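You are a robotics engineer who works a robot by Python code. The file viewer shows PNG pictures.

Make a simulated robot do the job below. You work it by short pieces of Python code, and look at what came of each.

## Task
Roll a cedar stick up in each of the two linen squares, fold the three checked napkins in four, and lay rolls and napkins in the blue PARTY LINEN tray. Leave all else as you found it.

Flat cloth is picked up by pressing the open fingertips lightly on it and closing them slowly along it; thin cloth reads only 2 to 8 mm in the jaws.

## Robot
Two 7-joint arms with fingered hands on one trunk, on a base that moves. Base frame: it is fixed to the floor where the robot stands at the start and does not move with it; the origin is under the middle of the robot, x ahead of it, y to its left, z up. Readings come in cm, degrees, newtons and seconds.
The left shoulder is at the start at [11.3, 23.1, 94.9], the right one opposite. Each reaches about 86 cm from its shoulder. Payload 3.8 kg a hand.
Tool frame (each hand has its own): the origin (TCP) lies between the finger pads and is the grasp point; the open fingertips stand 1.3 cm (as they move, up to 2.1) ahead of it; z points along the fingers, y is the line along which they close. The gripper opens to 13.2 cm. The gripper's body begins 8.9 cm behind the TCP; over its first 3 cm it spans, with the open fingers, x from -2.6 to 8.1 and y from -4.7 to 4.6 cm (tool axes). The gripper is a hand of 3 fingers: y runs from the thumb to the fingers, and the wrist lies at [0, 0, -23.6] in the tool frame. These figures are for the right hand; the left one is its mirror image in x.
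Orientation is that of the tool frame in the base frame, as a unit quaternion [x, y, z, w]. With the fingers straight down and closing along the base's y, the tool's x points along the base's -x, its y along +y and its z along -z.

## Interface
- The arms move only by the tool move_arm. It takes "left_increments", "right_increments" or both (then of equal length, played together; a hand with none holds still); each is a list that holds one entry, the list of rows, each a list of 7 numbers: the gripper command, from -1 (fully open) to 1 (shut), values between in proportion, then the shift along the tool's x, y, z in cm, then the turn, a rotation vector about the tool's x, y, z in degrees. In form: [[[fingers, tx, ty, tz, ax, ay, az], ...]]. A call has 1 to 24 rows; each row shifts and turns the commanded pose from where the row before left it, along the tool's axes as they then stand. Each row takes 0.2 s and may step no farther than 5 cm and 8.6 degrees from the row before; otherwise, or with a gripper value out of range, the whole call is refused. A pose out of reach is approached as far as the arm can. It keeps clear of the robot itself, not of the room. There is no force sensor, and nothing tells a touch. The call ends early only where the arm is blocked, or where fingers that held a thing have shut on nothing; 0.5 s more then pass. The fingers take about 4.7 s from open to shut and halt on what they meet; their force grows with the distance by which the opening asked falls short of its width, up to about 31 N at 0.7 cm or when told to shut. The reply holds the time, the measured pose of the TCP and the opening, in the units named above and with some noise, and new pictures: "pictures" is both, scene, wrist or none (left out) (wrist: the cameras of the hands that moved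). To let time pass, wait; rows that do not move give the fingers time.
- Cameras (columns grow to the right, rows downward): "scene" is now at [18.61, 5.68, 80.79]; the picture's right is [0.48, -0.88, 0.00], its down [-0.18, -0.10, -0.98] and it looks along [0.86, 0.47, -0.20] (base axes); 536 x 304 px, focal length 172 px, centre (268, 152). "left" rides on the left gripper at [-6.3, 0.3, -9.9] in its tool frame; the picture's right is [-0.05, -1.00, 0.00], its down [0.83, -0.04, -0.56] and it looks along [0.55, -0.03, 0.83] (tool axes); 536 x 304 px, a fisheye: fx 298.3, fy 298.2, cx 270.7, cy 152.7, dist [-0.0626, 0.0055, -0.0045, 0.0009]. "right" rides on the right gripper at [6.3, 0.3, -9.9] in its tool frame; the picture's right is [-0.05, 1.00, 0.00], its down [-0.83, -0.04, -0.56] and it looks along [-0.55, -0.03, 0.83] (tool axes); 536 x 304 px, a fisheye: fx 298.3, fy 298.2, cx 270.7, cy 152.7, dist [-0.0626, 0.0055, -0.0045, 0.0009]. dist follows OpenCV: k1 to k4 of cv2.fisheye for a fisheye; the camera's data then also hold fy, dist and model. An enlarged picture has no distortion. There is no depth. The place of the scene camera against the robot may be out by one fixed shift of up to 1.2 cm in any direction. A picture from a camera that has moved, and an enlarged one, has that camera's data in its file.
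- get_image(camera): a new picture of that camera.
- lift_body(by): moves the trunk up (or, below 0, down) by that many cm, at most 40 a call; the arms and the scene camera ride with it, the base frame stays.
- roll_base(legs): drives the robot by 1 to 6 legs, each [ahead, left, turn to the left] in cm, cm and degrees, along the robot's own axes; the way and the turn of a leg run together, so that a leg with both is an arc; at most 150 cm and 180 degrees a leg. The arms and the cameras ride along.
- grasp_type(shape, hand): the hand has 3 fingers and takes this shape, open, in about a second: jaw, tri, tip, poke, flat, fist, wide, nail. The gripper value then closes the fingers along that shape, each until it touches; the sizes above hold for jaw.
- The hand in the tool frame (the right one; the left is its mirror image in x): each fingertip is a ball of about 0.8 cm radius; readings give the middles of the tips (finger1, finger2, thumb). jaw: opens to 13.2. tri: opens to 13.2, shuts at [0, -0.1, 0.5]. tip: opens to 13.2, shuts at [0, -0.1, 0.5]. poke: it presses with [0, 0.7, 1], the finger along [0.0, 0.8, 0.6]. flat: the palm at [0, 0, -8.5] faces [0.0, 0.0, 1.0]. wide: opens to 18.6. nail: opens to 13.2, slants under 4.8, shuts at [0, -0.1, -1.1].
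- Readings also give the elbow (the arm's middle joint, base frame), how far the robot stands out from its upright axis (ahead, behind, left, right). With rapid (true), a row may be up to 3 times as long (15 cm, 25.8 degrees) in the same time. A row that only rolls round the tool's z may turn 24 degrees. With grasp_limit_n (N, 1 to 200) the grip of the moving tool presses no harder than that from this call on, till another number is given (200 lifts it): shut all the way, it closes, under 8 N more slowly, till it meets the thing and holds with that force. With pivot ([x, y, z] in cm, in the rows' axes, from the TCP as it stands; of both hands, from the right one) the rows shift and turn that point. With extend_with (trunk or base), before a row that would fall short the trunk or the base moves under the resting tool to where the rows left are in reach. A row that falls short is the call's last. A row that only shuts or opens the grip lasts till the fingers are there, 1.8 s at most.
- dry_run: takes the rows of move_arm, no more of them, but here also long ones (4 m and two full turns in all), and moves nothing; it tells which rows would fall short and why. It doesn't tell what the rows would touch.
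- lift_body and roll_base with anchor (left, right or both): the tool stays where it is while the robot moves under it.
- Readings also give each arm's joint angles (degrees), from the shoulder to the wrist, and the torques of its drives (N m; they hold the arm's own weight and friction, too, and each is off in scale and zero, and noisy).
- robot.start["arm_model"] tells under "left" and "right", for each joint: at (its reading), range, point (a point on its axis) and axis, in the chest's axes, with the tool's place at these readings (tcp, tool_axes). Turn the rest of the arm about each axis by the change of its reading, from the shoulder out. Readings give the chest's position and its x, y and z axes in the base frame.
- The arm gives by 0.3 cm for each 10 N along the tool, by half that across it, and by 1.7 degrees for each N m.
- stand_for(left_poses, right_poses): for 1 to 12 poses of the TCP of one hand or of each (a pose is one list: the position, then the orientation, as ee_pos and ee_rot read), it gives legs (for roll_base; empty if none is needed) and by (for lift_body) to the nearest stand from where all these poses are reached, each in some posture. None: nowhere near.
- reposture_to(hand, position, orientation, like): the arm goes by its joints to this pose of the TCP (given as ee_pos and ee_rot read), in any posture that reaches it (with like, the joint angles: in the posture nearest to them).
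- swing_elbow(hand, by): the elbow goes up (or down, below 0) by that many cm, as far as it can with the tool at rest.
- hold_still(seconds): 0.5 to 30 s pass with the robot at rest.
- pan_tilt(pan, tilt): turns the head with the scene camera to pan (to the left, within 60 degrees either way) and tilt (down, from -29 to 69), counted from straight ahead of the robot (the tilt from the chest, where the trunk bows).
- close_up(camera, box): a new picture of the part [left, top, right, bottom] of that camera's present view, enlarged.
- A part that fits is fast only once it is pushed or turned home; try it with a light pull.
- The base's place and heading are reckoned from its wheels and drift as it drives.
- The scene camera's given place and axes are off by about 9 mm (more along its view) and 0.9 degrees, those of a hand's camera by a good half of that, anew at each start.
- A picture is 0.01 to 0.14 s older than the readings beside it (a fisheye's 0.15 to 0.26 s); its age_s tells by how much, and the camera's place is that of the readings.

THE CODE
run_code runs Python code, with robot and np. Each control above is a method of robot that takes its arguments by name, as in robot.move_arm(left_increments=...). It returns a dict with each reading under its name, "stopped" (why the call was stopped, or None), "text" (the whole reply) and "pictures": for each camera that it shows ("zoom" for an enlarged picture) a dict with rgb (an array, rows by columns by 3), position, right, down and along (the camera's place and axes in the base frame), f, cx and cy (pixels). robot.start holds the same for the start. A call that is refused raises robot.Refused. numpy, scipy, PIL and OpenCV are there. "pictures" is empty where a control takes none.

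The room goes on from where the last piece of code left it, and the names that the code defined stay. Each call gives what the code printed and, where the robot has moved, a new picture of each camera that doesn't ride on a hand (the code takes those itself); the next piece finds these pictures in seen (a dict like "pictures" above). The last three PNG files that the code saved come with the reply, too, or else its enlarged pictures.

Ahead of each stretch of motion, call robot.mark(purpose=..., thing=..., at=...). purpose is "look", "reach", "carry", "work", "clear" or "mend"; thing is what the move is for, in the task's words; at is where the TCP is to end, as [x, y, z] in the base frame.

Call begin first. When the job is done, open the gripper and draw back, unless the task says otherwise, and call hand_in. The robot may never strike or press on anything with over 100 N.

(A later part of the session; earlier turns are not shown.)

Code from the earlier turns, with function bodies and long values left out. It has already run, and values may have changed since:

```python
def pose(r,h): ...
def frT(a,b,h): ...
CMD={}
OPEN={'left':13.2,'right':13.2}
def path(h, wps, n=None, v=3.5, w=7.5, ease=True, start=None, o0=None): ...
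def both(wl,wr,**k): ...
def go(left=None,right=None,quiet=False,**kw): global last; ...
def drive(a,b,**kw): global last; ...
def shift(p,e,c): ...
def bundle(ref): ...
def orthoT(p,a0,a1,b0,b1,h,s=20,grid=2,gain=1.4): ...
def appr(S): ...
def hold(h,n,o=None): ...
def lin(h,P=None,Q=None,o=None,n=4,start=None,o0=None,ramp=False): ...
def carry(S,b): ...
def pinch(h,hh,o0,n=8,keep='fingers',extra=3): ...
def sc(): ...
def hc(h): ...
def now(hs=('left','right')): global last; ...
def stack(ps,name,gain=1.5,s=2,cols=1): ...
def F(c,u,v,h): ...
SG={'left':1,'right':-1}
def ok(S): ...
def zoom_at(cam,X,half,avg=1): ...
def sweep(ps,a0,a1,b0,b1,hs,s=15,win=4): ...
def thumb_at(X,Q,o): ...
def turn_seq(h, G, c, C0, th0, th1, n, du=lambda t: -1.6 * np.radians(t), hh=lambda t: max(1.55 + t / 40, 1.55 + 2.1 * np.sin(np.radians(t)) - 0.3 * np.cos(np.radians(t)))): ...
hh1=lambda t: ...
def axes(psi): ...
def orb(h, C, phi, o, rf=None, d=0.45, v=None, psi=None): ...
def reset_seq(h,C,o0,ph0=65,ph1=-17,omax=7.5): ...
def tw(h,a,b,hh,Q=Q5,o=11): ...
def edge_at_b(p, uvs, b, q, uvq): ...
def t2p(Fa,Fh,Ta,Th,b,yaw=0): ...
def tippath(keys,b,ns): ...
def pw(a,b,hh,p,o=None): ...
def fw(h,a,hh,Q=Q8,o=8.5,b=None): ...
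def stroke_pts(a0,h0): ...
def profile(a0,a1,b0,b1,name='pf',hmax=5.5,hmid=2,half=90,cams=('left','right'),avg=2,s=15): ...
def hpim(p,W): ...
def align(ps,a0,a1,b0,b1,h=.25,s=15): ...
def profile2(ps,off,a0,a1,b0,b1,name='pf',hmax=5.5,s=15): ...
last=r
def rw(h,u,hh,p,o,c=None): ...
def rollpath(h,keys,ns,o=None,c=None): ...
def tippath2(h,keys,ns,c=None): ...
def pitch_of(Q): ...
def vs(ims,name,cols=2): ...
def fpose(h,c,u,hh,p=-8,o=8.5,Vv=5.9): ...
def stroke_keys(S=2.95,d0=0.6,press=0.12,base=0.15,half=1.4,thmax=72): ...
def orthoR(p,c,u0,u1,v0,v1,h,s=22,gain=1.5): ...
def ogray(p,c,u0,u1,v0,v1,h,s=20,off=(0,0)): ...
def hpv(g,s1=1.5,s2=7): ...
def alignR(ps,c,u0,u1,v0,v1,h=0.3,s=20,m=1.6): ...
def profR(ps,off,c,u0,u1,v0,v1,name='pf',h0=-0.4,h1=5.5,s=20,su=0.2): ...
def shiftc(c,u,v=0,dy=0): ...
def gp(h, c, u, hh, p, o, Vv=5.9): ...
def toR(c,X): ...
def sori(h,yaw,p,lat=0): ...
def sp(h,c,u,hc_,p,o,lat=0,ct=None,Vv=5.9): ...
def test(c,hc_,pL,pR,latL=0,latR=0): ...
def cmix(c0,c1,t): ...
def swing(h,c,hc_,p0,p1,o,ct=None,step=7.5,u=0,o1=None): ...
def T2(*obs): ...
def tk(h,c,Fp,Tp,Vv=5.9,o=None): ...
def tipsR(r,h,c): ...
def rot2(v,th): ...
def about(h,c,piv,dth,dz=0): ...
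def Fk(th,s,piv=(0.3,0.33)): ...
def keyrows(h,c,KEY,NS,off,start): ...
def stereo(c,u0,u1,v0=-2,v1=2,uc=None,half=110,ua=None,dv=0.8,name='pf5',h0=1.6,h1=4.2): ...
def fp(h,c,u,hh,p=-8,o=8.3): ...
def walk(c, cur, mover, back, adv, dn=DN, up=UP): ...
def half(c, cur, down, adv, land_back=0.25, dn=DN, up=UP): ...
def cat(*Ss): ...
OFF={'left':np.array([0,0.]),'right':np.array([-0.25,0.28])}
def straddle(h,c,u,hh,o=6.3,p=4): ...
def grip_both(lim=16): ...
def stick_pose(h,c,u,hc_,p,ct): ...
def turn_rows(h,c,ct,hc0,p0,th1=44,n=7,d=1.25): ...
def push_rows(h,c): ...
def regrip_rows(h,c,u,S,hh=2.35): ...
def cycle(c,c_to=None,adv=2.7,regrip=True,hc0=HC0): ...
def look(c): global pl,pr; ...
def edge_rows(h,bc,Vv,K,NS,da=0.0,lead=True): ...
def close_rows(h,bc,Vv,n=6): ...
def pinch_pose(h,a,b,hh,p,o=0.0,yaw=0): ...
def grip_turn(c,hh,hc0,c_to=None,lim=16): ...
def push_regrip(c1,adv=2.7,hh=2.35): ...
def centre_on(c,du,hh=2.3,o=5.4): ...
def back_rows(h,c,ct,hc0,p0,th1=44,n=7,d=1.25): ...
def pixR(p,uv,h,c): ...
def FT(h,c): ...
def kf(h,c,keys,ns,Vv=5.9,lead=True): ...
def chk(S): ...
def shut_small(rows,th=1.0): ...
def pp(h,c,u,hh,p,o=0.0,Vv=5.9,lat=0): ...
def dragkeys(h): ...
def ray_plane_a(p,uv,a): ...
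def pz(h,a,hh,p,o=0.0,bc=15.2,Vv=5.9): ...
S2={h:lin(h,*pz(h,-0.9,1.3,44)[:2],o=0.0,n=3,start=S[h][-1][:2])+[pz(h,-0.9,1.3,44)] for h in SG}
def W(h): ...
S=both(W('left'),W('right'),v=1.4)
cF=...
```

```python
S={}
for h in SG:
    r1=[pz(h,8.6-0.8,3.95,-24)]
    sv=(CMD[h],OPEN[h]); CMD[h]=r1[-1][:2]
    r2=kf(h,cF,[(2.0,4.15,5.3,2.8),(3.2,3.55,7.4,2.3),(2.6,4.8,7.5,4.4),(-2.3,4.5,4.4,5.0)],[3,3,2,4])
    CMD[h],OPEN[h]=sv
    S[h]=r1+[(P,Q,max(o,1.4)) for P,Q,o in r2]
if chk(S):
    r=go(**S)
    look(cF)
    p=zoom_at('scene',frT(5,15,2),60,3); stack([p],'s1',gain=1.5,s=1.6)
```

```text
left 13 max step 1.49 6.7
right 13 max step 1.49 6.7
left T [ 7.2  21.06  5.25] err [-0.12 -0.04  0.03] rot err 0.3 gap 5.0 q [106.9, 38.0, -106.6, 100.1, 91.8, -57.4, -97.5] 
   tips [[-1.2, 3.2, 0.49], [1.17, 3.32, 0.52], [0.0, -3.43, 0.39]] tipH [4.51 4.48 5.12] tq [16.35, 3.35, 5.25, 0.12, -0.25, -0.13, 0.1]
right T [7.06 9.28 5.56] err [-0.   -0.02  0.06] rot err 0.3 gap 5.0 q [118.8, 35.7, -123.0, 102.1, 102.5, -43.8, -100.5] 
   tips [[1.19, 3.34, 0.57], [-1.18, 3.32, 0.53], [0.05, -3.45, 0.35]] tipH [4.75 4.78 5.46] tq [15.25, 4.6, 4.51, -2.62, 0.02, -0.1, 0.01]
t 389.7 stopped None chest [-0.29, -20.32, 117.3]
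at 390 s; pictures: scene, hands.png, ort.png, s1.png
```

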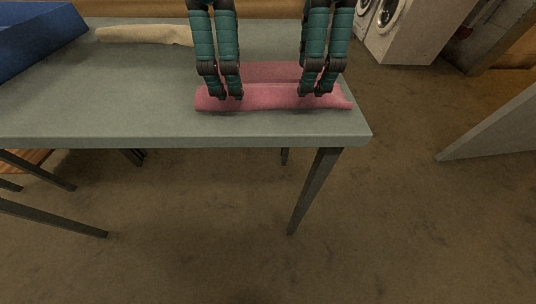

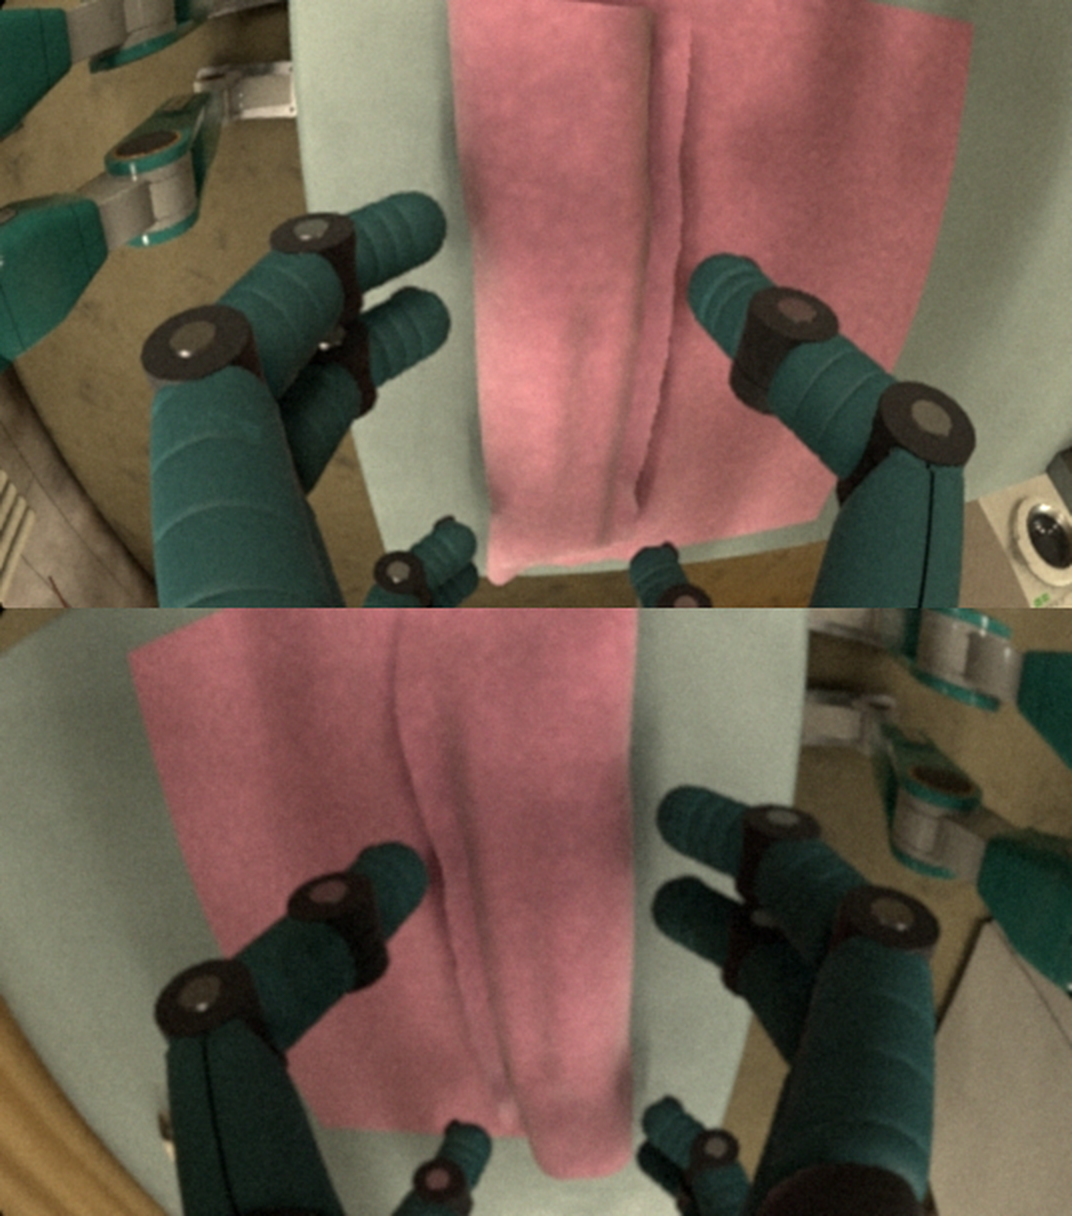

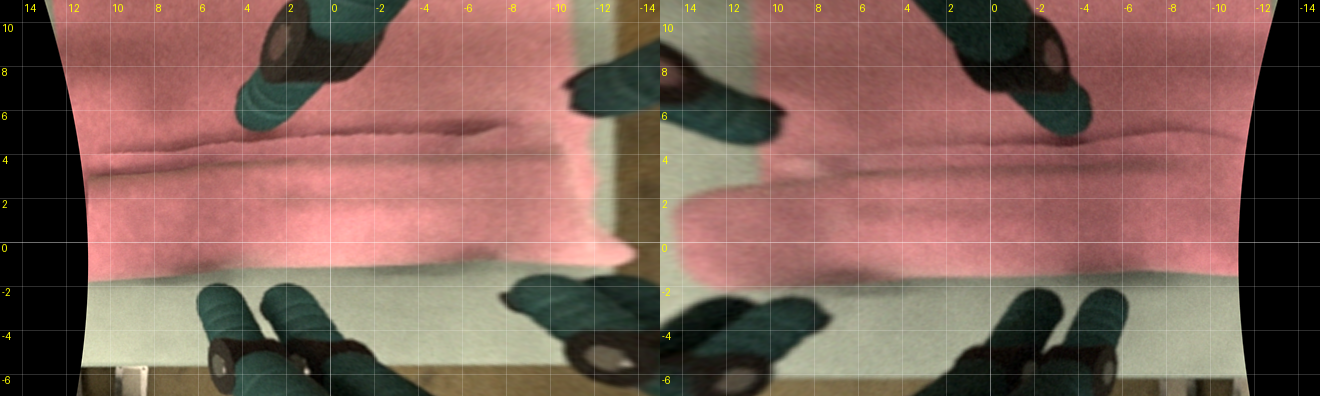

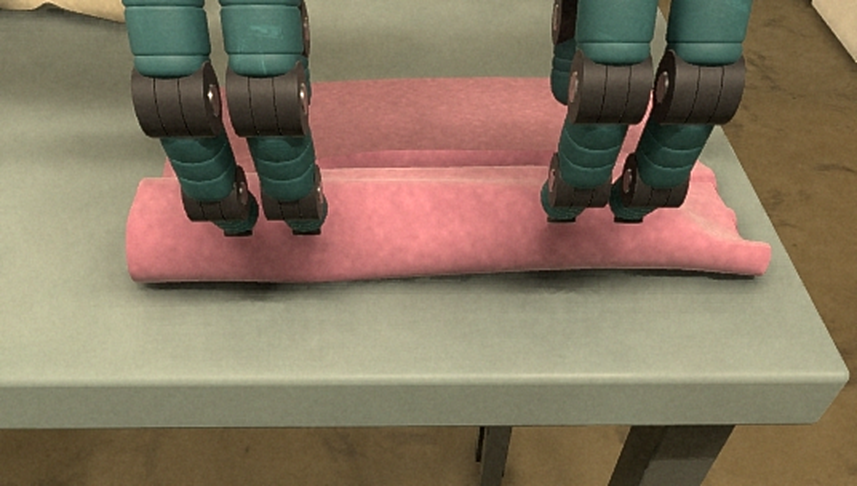

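```python
robot.mark(purpose='reach',thing='cedar stick in the pink linen square',at=F(cF,1.4,0,2.5).tolist())
r=drive(-29.0,15.6,anchor='both')
look(cF)
ps_,du_=stereo(cF,-3,8,-1.5,1.5,ua=(0,3),h0=1.6,h1=4.2)
```

```text
base [-29.17  15.79] 5.9 None [44.0, 28.0, 37.0, 32.0]
match 0.59 du -0.5
at 392 s; pictures: scene, hands.png, ort.png, pf5.png
```

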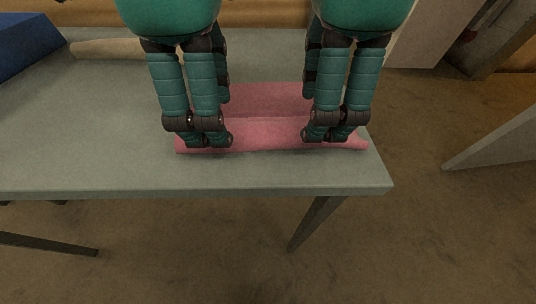

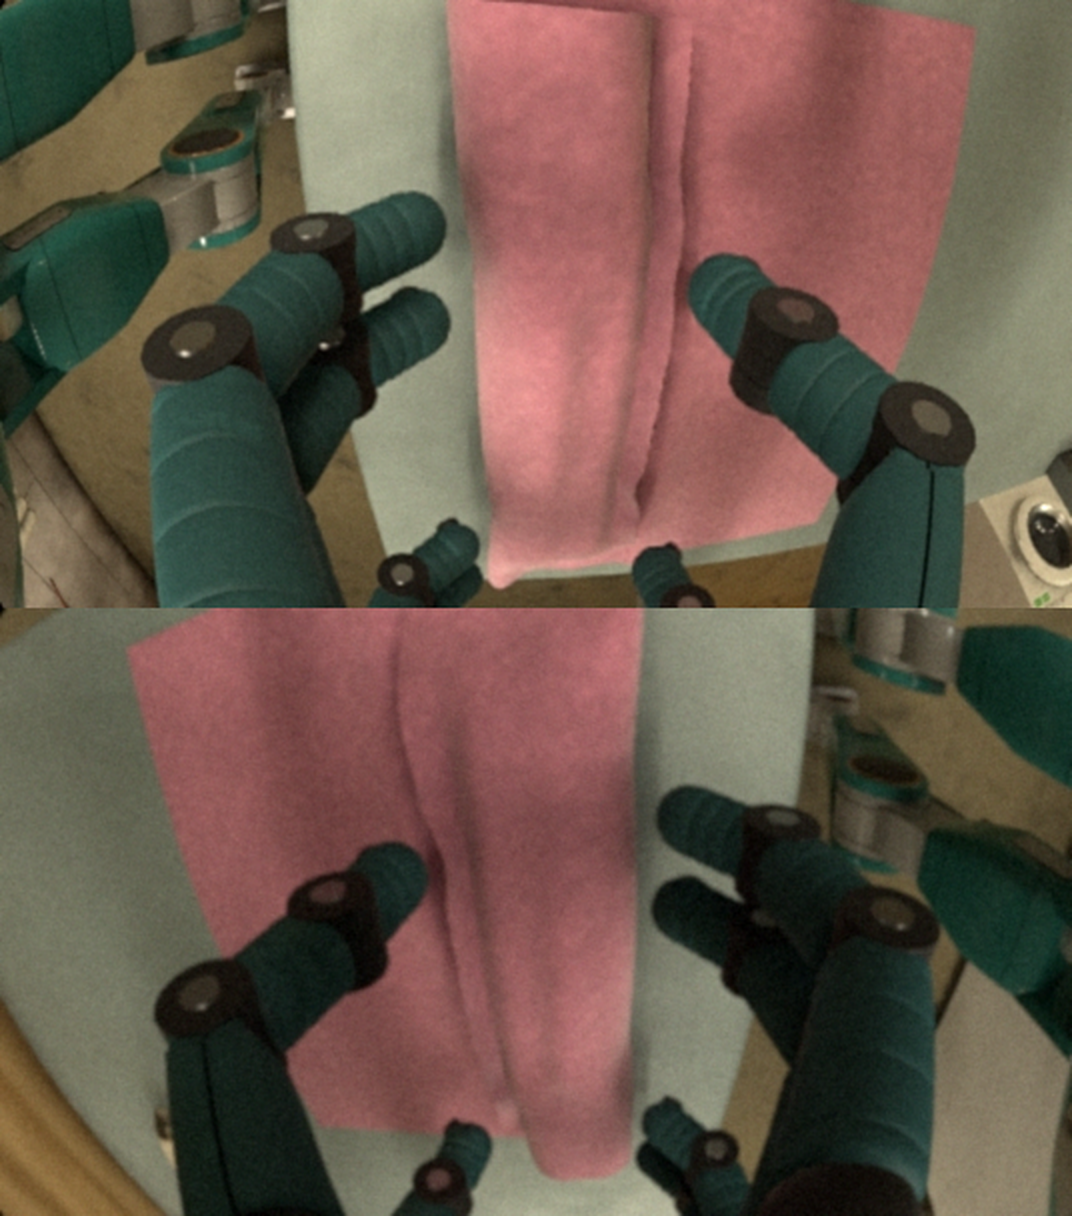

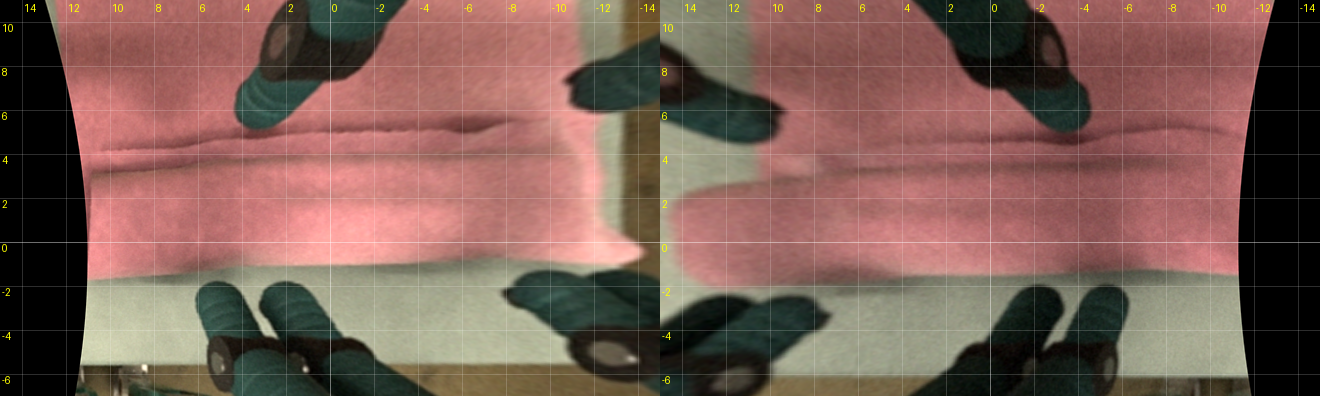

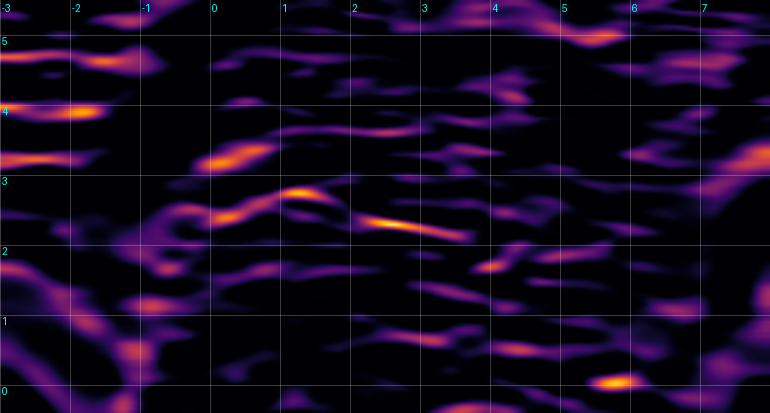

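```python
cG=shiftc(cF,1.0)
S={h:path(h,[straddle(h,cG,0,4.0,4.3),straddle(h,cG,0,1.95,4.2)],n=5) for h in SG}
if chk(S):
    r=go(**S,quiet=True)
    for h in SG: print(h,np.round(pose(r,h)[0]-CMD[h][0],2))
    r,ym=grip_both(14); look(cG)
    z1=zoom_at('left',F(cG,1.5,0,1.5),90,4); z2=zoom_at('right',F(cG,1.5,0,1.5),90,4); stack([z1['rgb'],z2['rgb']*1.3],'zr',gain=1.6,s=1.2,cols=2)
```

```text
left 5 max step 1.17 0.18
right 5 max step 1.18 0.2
left [ 0.02 -0.02 -0.02]
right [-0.    0.01 -0.01]
left gap 2.48 tips y [ 1.34  1.44 -2.88] err [-0.   -0.02  0.03]
right gap 2.24 tips y [ 1.6   1.6  -2.71] err [-0.03  0.01  0.03]
at 396 s; pictures: scene, hands.png, ort.png, zr.png
```

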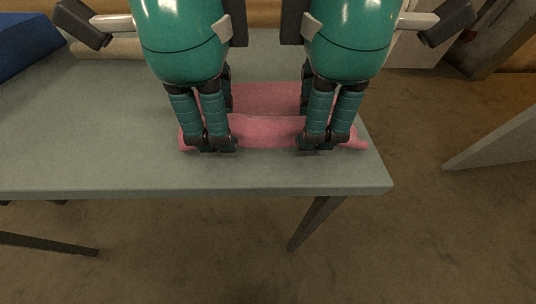

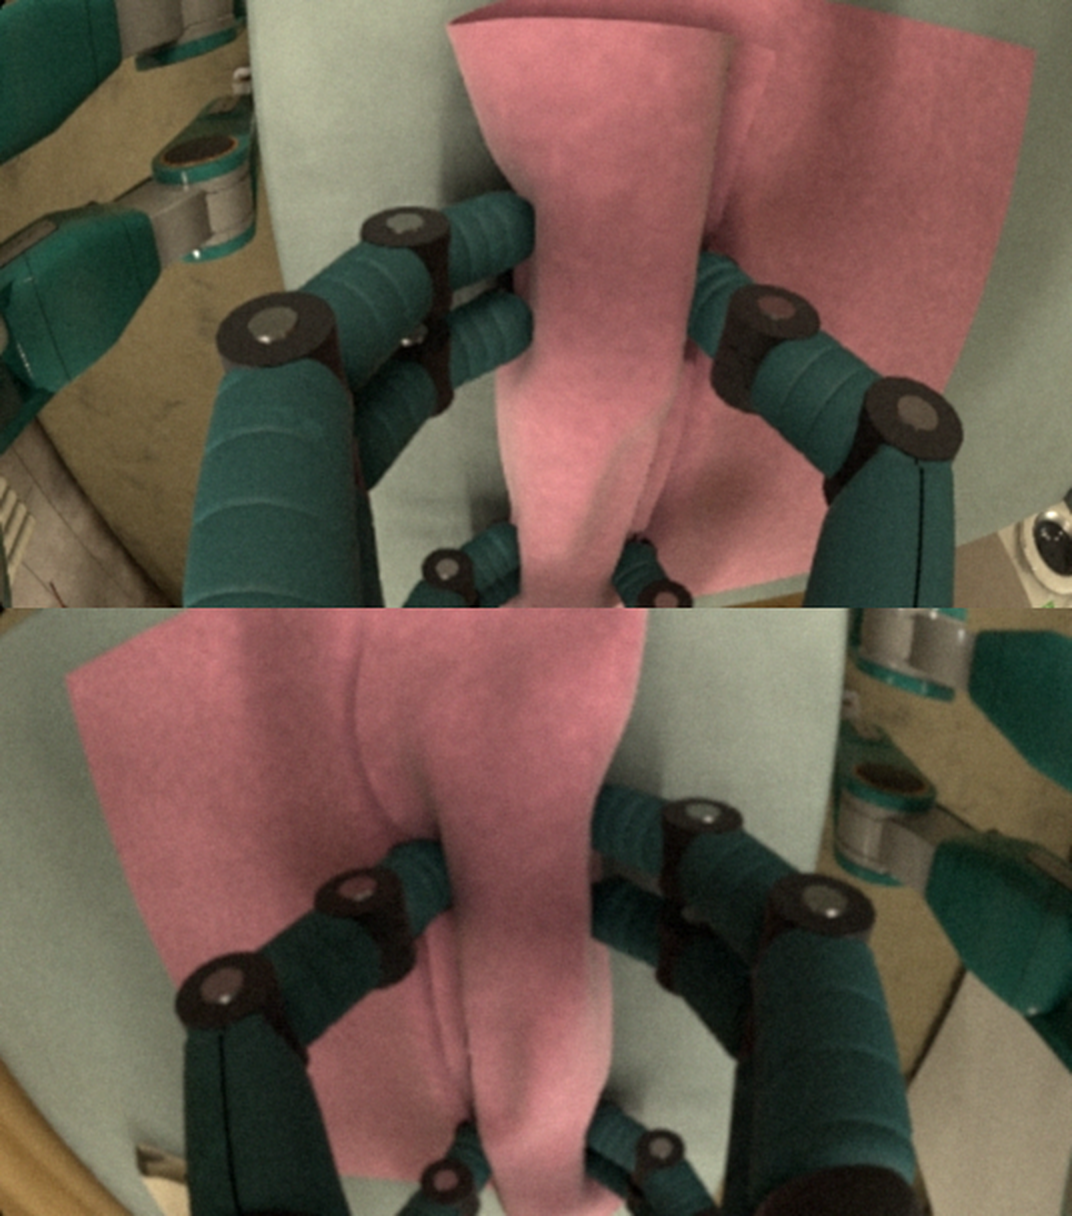

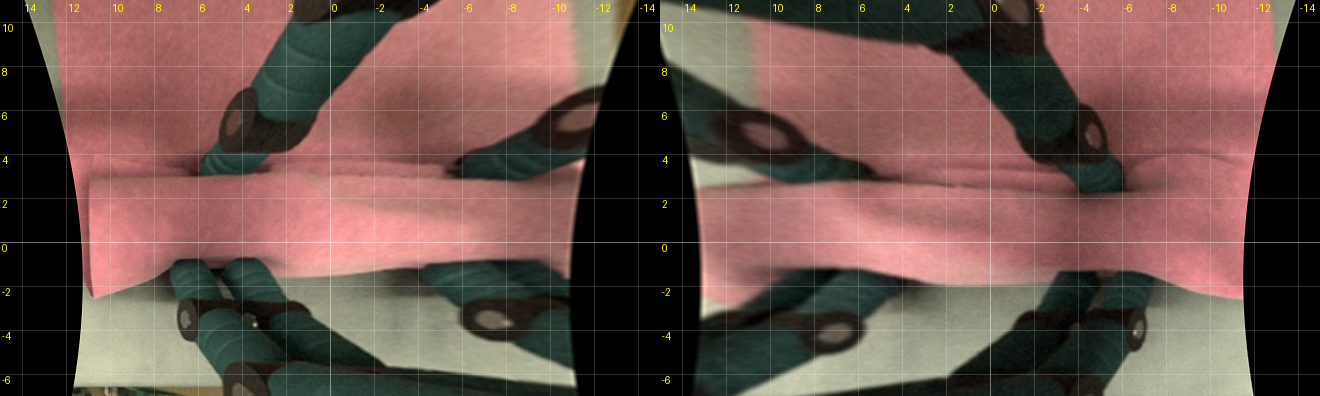

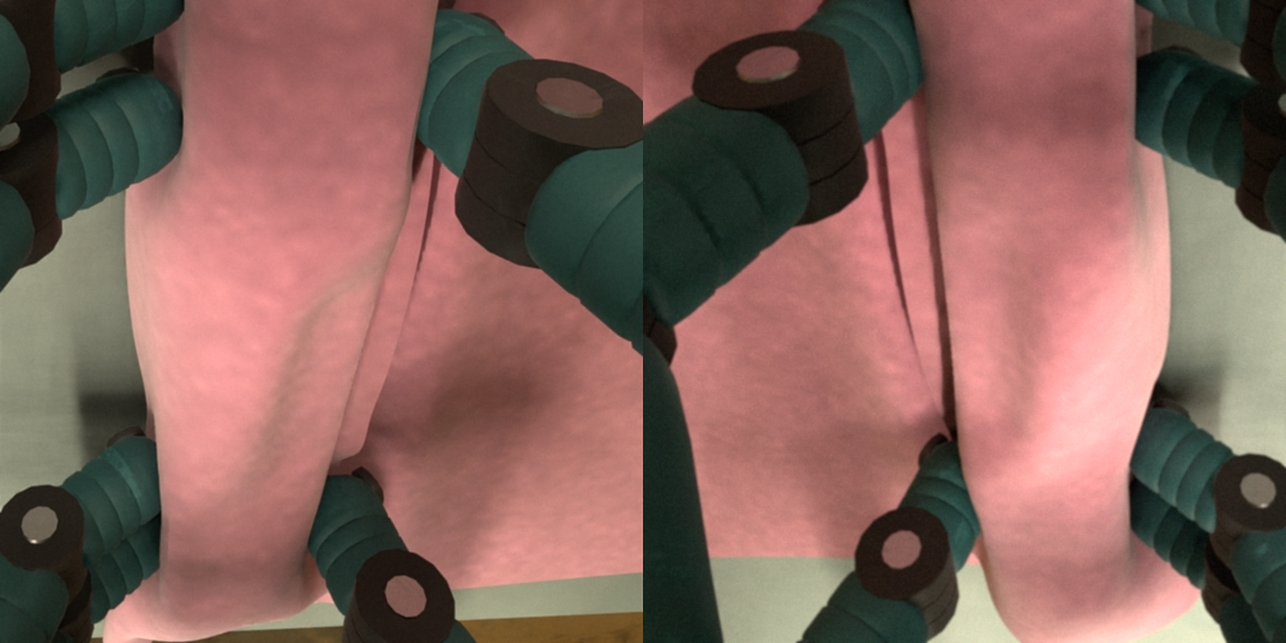

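```python
def turn2(c,ym,hh,hc0,lift=0.0,c_to=None):
    ctc={h:np.array([0,ym[h],0.47+hh-hc0]) for h in SG}
    um=np.mean([toR(c,CMD[h][0]+CMD[h][1].apply(ctc[h]))[0]-OFF[h][0] for h in SG])
    c1=shiftc(c,um) if c_to is None else c_to
    S={}
    for h in SG:
        rw=turn_rows(h,c1,ctc[h],hc0,4); n=len(rw)
        S[h]=[(P+np.array([0,0,lift*max(0,(i+1)/n*2-1)]),Q,o) for i,(P,Q,o) in enumerate(rw)]
    if c_to is not None:
        S=cat(both([stick_pose('left',c1,0,hc0+0.05,4,ctc['left'])],[stick_pose('right',c1,0,hc0+0.05,4,ctc['right'])],v=1.3),S)
    if ok(S): go(**S)
    return c1
robot.mark(purpose='work',thing='cedar stick in the pink linen square',at=F(cG,3.4,0,2.5).tolist())
cH=turn2(cG,ym,1.95,1.75,lift=0.3)
for h in SG: print(tipsR(last,h,cH))
look(cH)
z1=zoom_at('left',F(cH,2,0,1.5),90,4); z2=zoom_at('right',F(cH,2,0,1.5),90,4); stack([z1['rgb'],z2['rgb']*1.3],'zr',gain=1.6,s=1.2,cols=2)
```

```text
left T [ 9.03 21.06  3.62] err [-0.01 -0.04  0.06] rot err 0.1 gap 2.5 q [92.7, 26.5, -99.4, 63.7, 129.8, -89.0, -133.1] 
   tips [[-1.13, 1.49, 0.59], [1.24, 1.44, 0.58], [0.03, -2.88, 0.46]] tipH [4.12 4.1  1.42] tq [18.09, 3.18, 4.6, 0.1, 0.23, -0.34, 0.2]
right T [8.98 9.32 3.76] err [0.04 0.02 0.04] rot err 0.3 gap 2.16 q [97.8, 26.9, -109.4, 65.4, 138.3, -84.6, -137.8] 
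   tips [[1.19, 1.57, 0.64], [-1.23, 1.6, 0.58], [-0.01, -2.71, 0.51]] tipH [4.27 4.35 1.63] tq [16.89, 4.14, 4.2, -1.22, 0.39, -0.54, 0.11]
t 398.2 stopped None chest [7.6, -19.91, 117.32]
(array([-0.43,  4.11]), array([2.98, 1.42]))
(array([-0.59,  4.31]), array([2.76, 1.63]))
at 398 s; pictures: scene, hands.png, ort.png, zr.png
```

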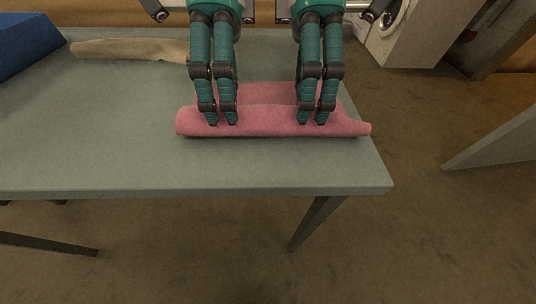

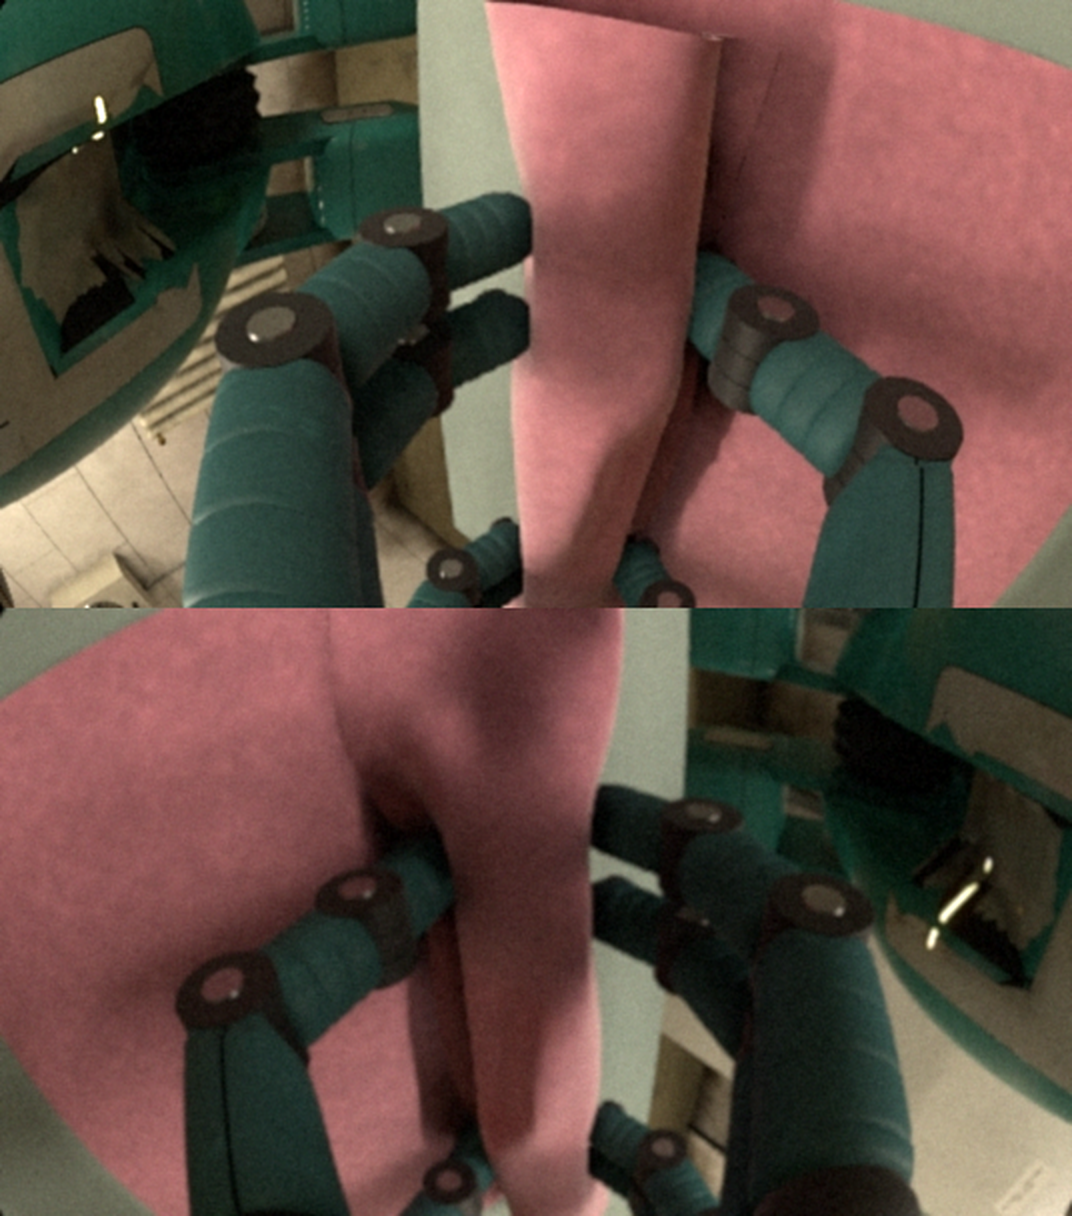

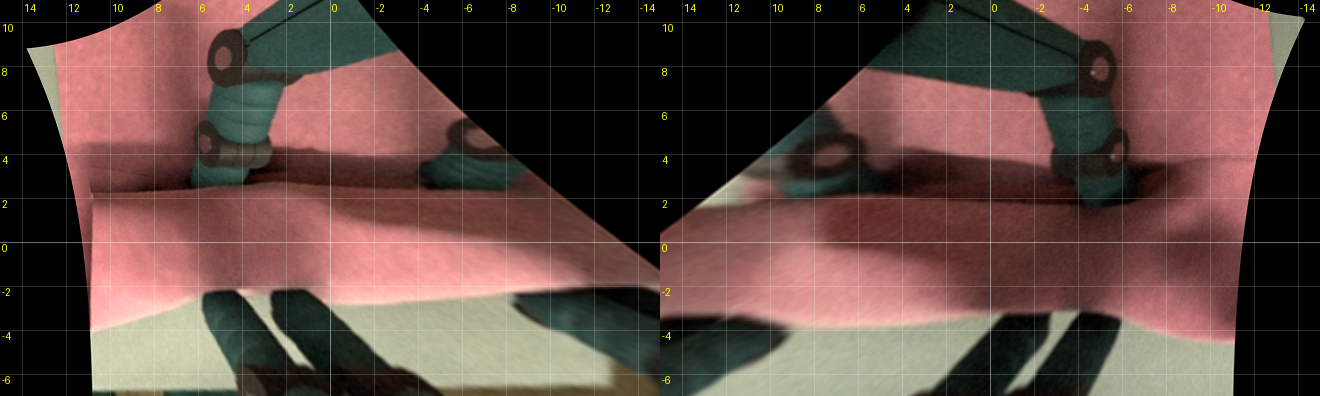

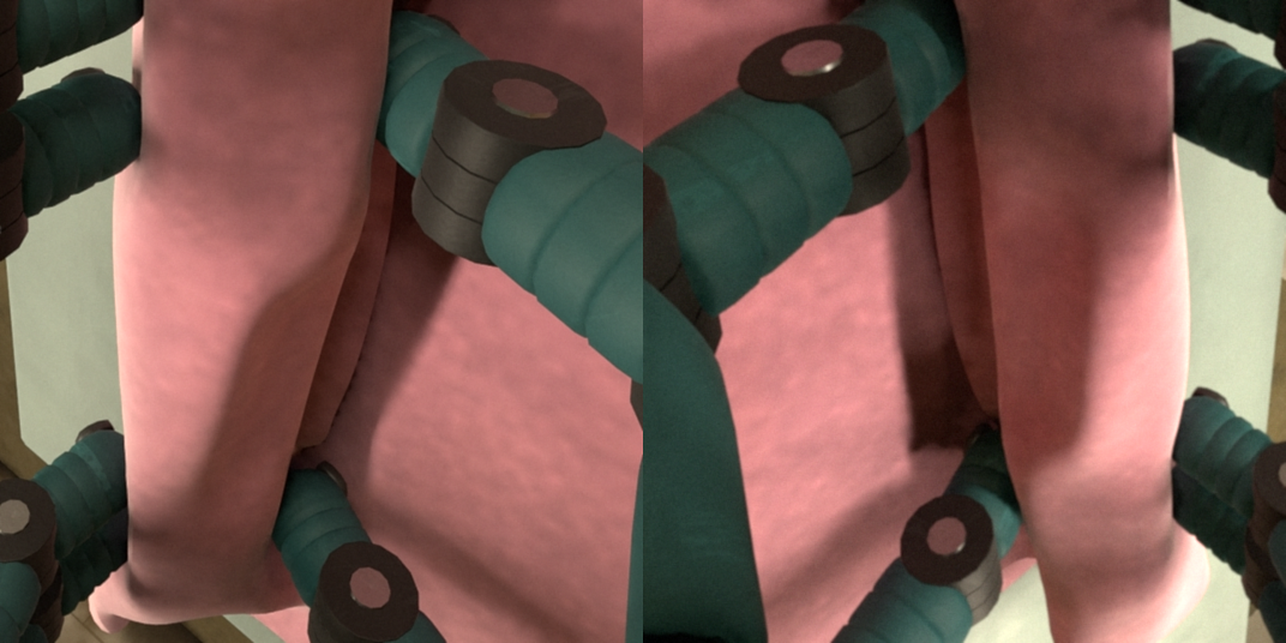

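```python
cI=push_regrip(cH,2.6,2.2)
look(cI)
z1=zoom_at('left',F(cI,1,0,1.5),90,4); z2=zoom_at('right',F(cI,1,0,1.5),90,4); stack([z1['rgb'],z2['rgb']*1.3],'zr',gain=1.6,s=1.2,cols=2)
for h in SG: print(h,np.round(pose(last,h)[0]-CMD[h][0],2),tipsR(last,h,cI))
```

```text
left [-0.09 -0.02  0.08] (array([-4.06,  2.01]), array([4. , 2.7]))
right [-0.08  0.05  0.09] (array([-4.35,  2.22]), array([3.8 , 3.02]))
at 402 s; pictures: scene, hands.png, ort.png, zr.png
```

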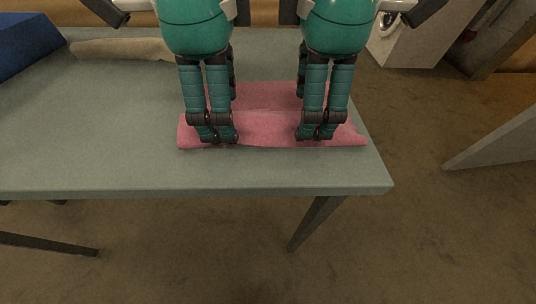

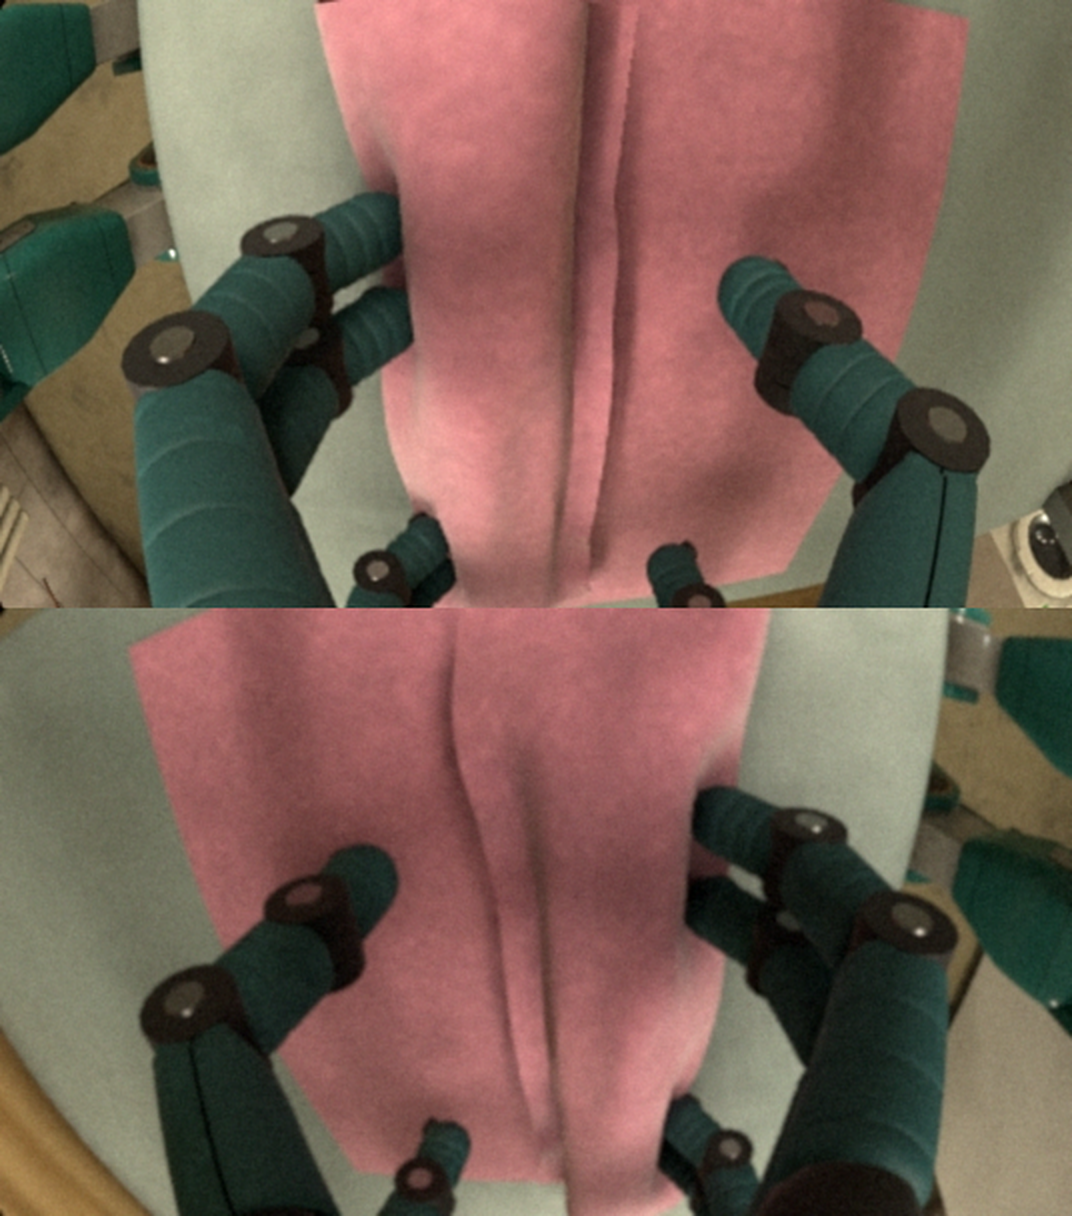

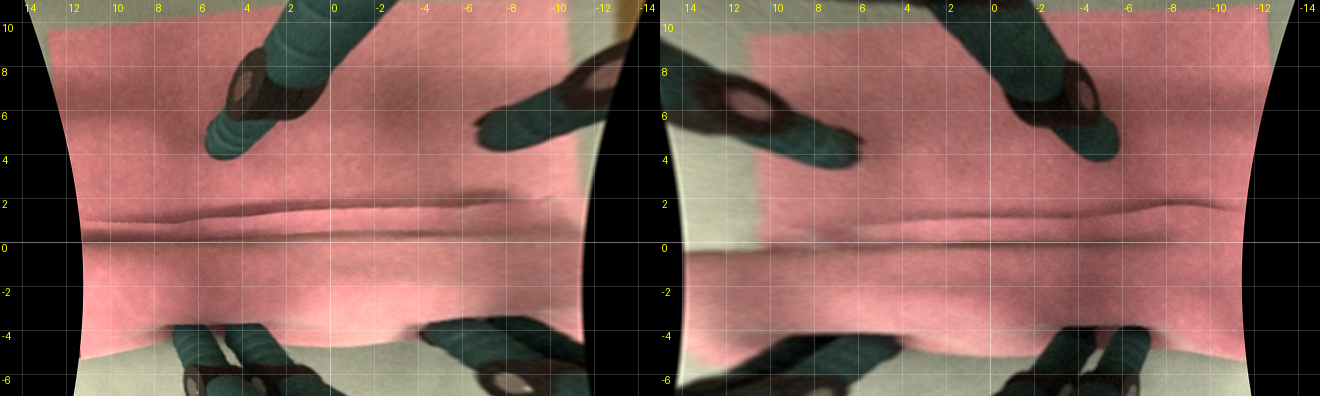

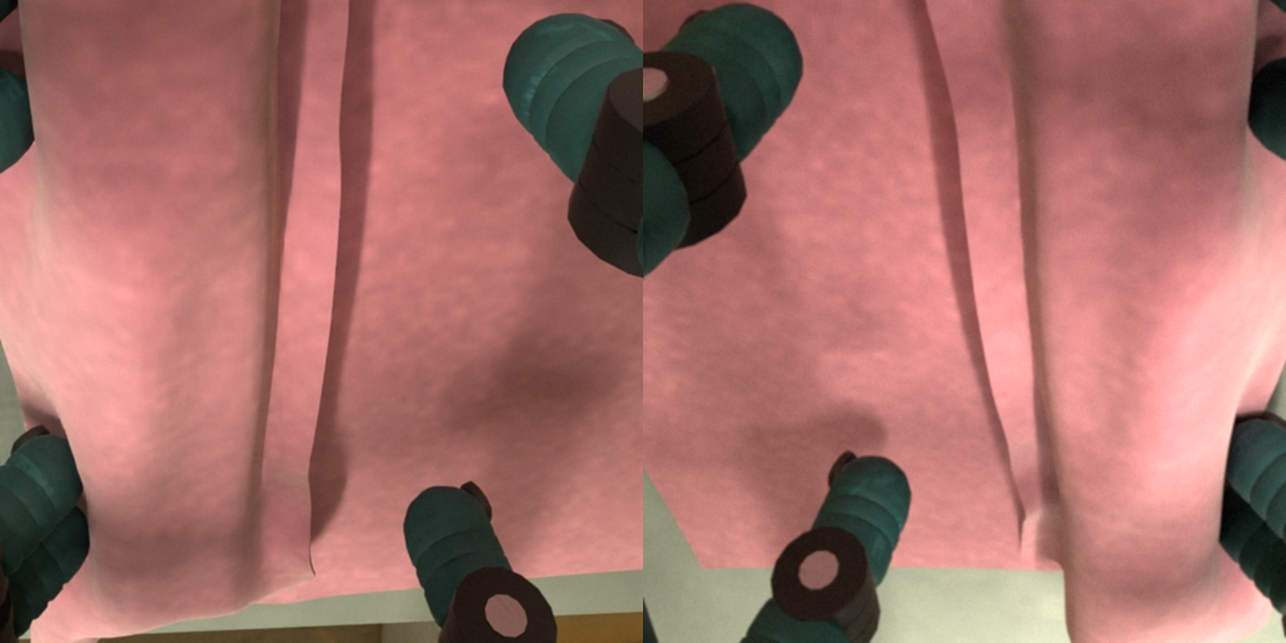

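```python
cJ=centre_on(cI,-1.6,2.2,4.4)
r,ym=grip_both(14); look(cJ)
for h in SG: print(tipsR(last,h,cJ))
```

```text
left gap 2.36 tips y [ 2.28  2.15 -2.16] err [-0.06 -0.04  0.03]
right gap 3.16 tips y [ 2.23  2.23 -2.22] err [-0.02  0.03  0.07]
(array([-2.26,  1.92]), array([2.09, 2.36]))
(array([-2.49,  2.42]), array([1.94, 2.86]))
at 405 s; pictures: scene, hands.png, ort.png
```

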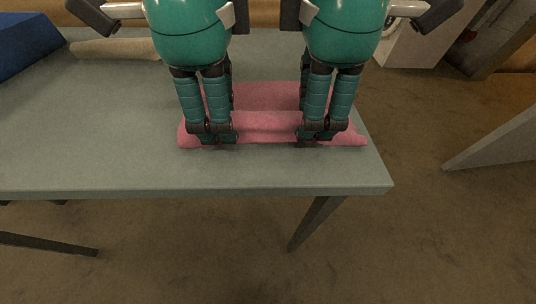

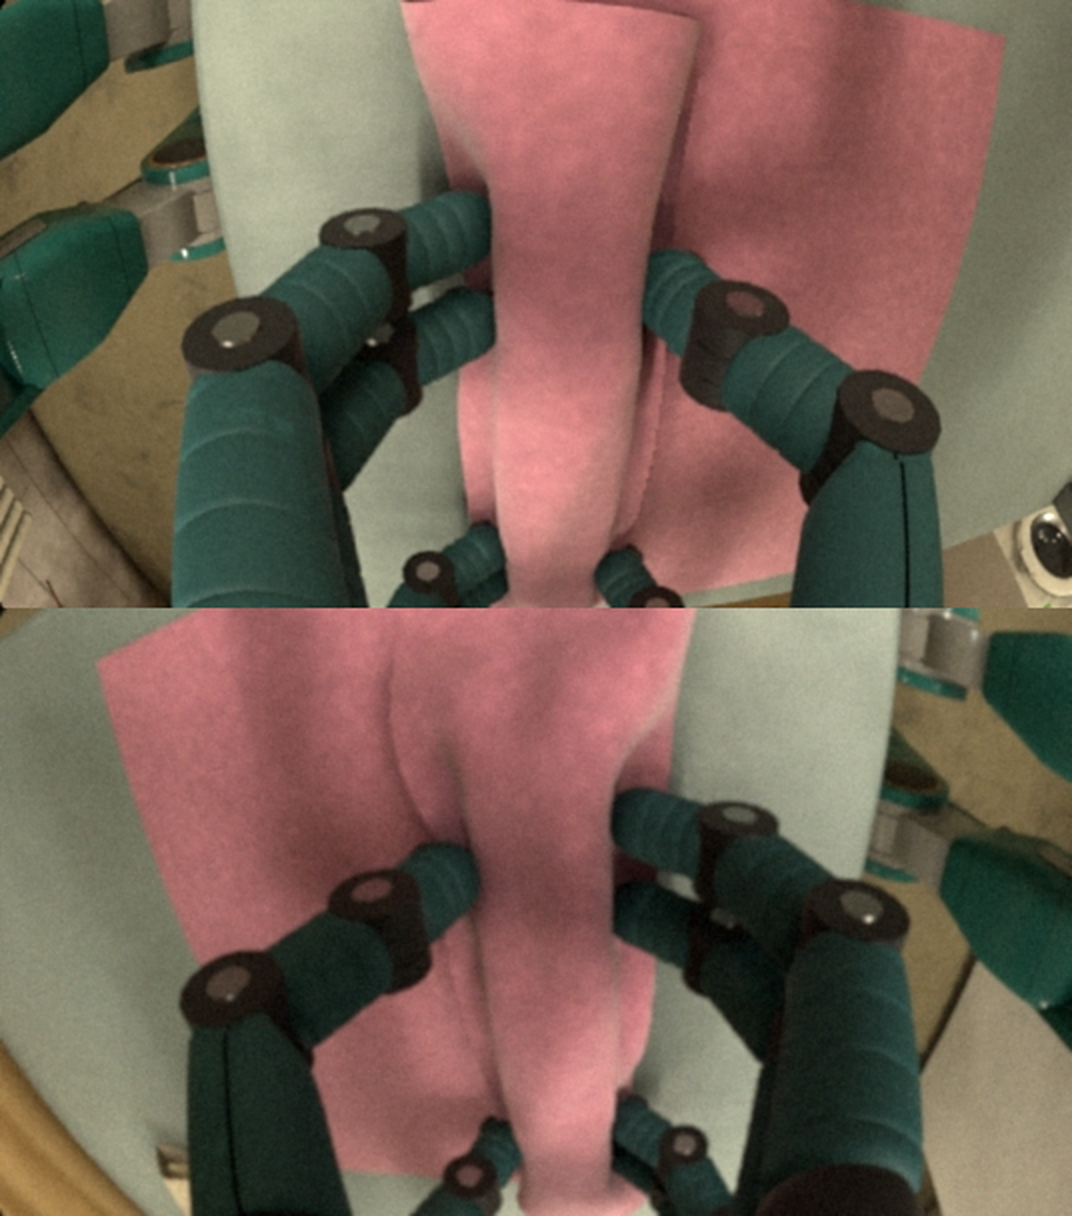

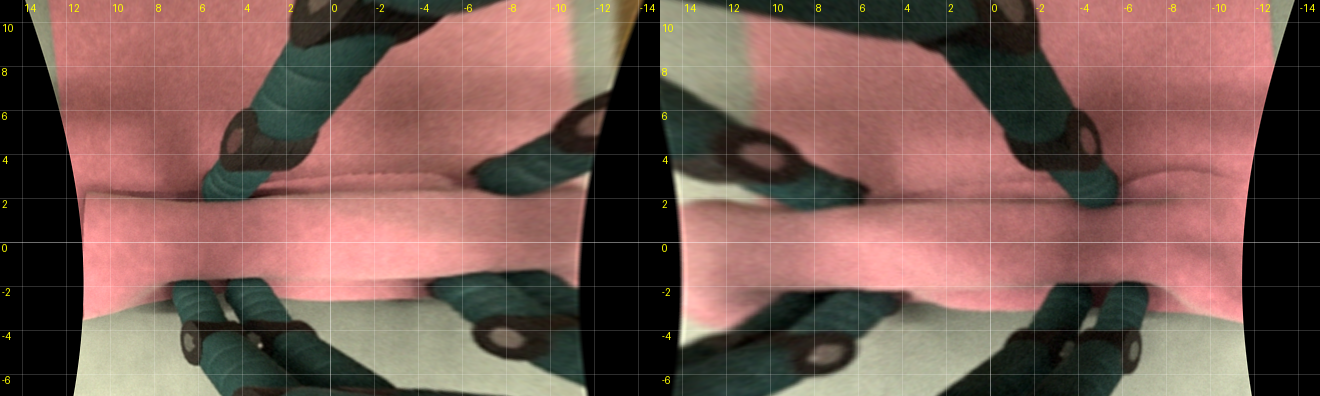

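```python
def turn3(c,ym,hh,hc0=1.75,lift=0.12,back=0.0,th=47,c_to=None):
    ctc={h:np.array([0,ym[h],0.47+hh-hc0]) for h in SG}
    um=np.mean([toR(c,CMD[h][0]+CMD[h][1].apply(ctc[h]))[0]-OFF[h][0] for h in SG])
    c1=shiftc(c,um); eu=F(c1,1,0,0)-F(c1,0,0,0); S={}
    for h in SG:
        rw=turn_rows(h,c1,ctc[h],hc0,4,th1=th); n=len(rw)
        S[h]=[(P+np.array([0,0,lift*min(1,(i+1)/2)])-eu*back*(i+1)/n,Q,o) for i,(P,Q,o) in enumerate(rw)]
    if ok(S): go(**S,quiet=True)
    return shiftc(c1,-back)
def push3(c1,hf=4.1,adv=2.55,hh=2.2,regrip=True,o=6.0):
    S={}
    for h in SG:
        F0,T0=tipsR(last,h,c1); print(h,F0,T0); hz=hf+(0.2 if h=='right' else 0); du=OFF[h][0]
        KF=[(F0[0]+0.2,min(F0[1],hz+0.1)),(F0[0]+0.55,hz+0.05),(F0[0]+1.05,hz),(F0[0]+1.6,hz),(F0[0]+2.15,hz),(F0[0]+2.55,hz+0.05),(F0[0]+2.4,hz+0.9)]
        KT=[T0+k for k in[(0.95,0.1),(1.8,0.35),(2.75,0.6),(3.7,0.85),(4.6,1.1),(5.3,1.35),(5.4,2.3)]]
        S[h]=keyrows(h,c1,list(zip(KF,KT)),[2,1,1,1,1,1,1],np.zeros(2),(F0,T0))
        S[h][0]=(S[h][0][0],S[h][0][1],S[h][1][2])
    if regrip:
        S=cat(S,{h:path(h,[straddle(h,c1,adv+0.3,4.6,o,0),straddle(h,c1,adv,3.7,o),straddle(h,c1,adv,hh,o)],n=6,start=S[h][-1][:2],o0=S[h][-1][2]) for h in SG})
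    if chk(S): go(**S,quiet=True)
    return shiftc(c1,adv)
def peek(c):
    look(c)
    z1=zoom_at('left',F(c,1,0,1.5),90,4); z2=zoom_at('right',F(c,1,0,1.5),90,4); stack([z1['rgb'],z2['rgb']*1.3],'zr',gain=1.6,s=1.2,cols=2)
robot.mark(purpose='work',thing='cedar stick in the pink linen square',at=F(cJ,1.4,0,2.5).tolist())
cK=turn3(cJ,ym,2.2,back=1.3)
cL=push3(cK); peek(cL)
```

```text
left [-0.04  4.26] [3.15 1.31]
right [-0.18  4.69] [3.07 1.85]
left 14 max step 1.26 6.02
right 14 max step 1.26 6.87
at 410 s; pictures: scene, hands.png, ort.png, zr.png
```

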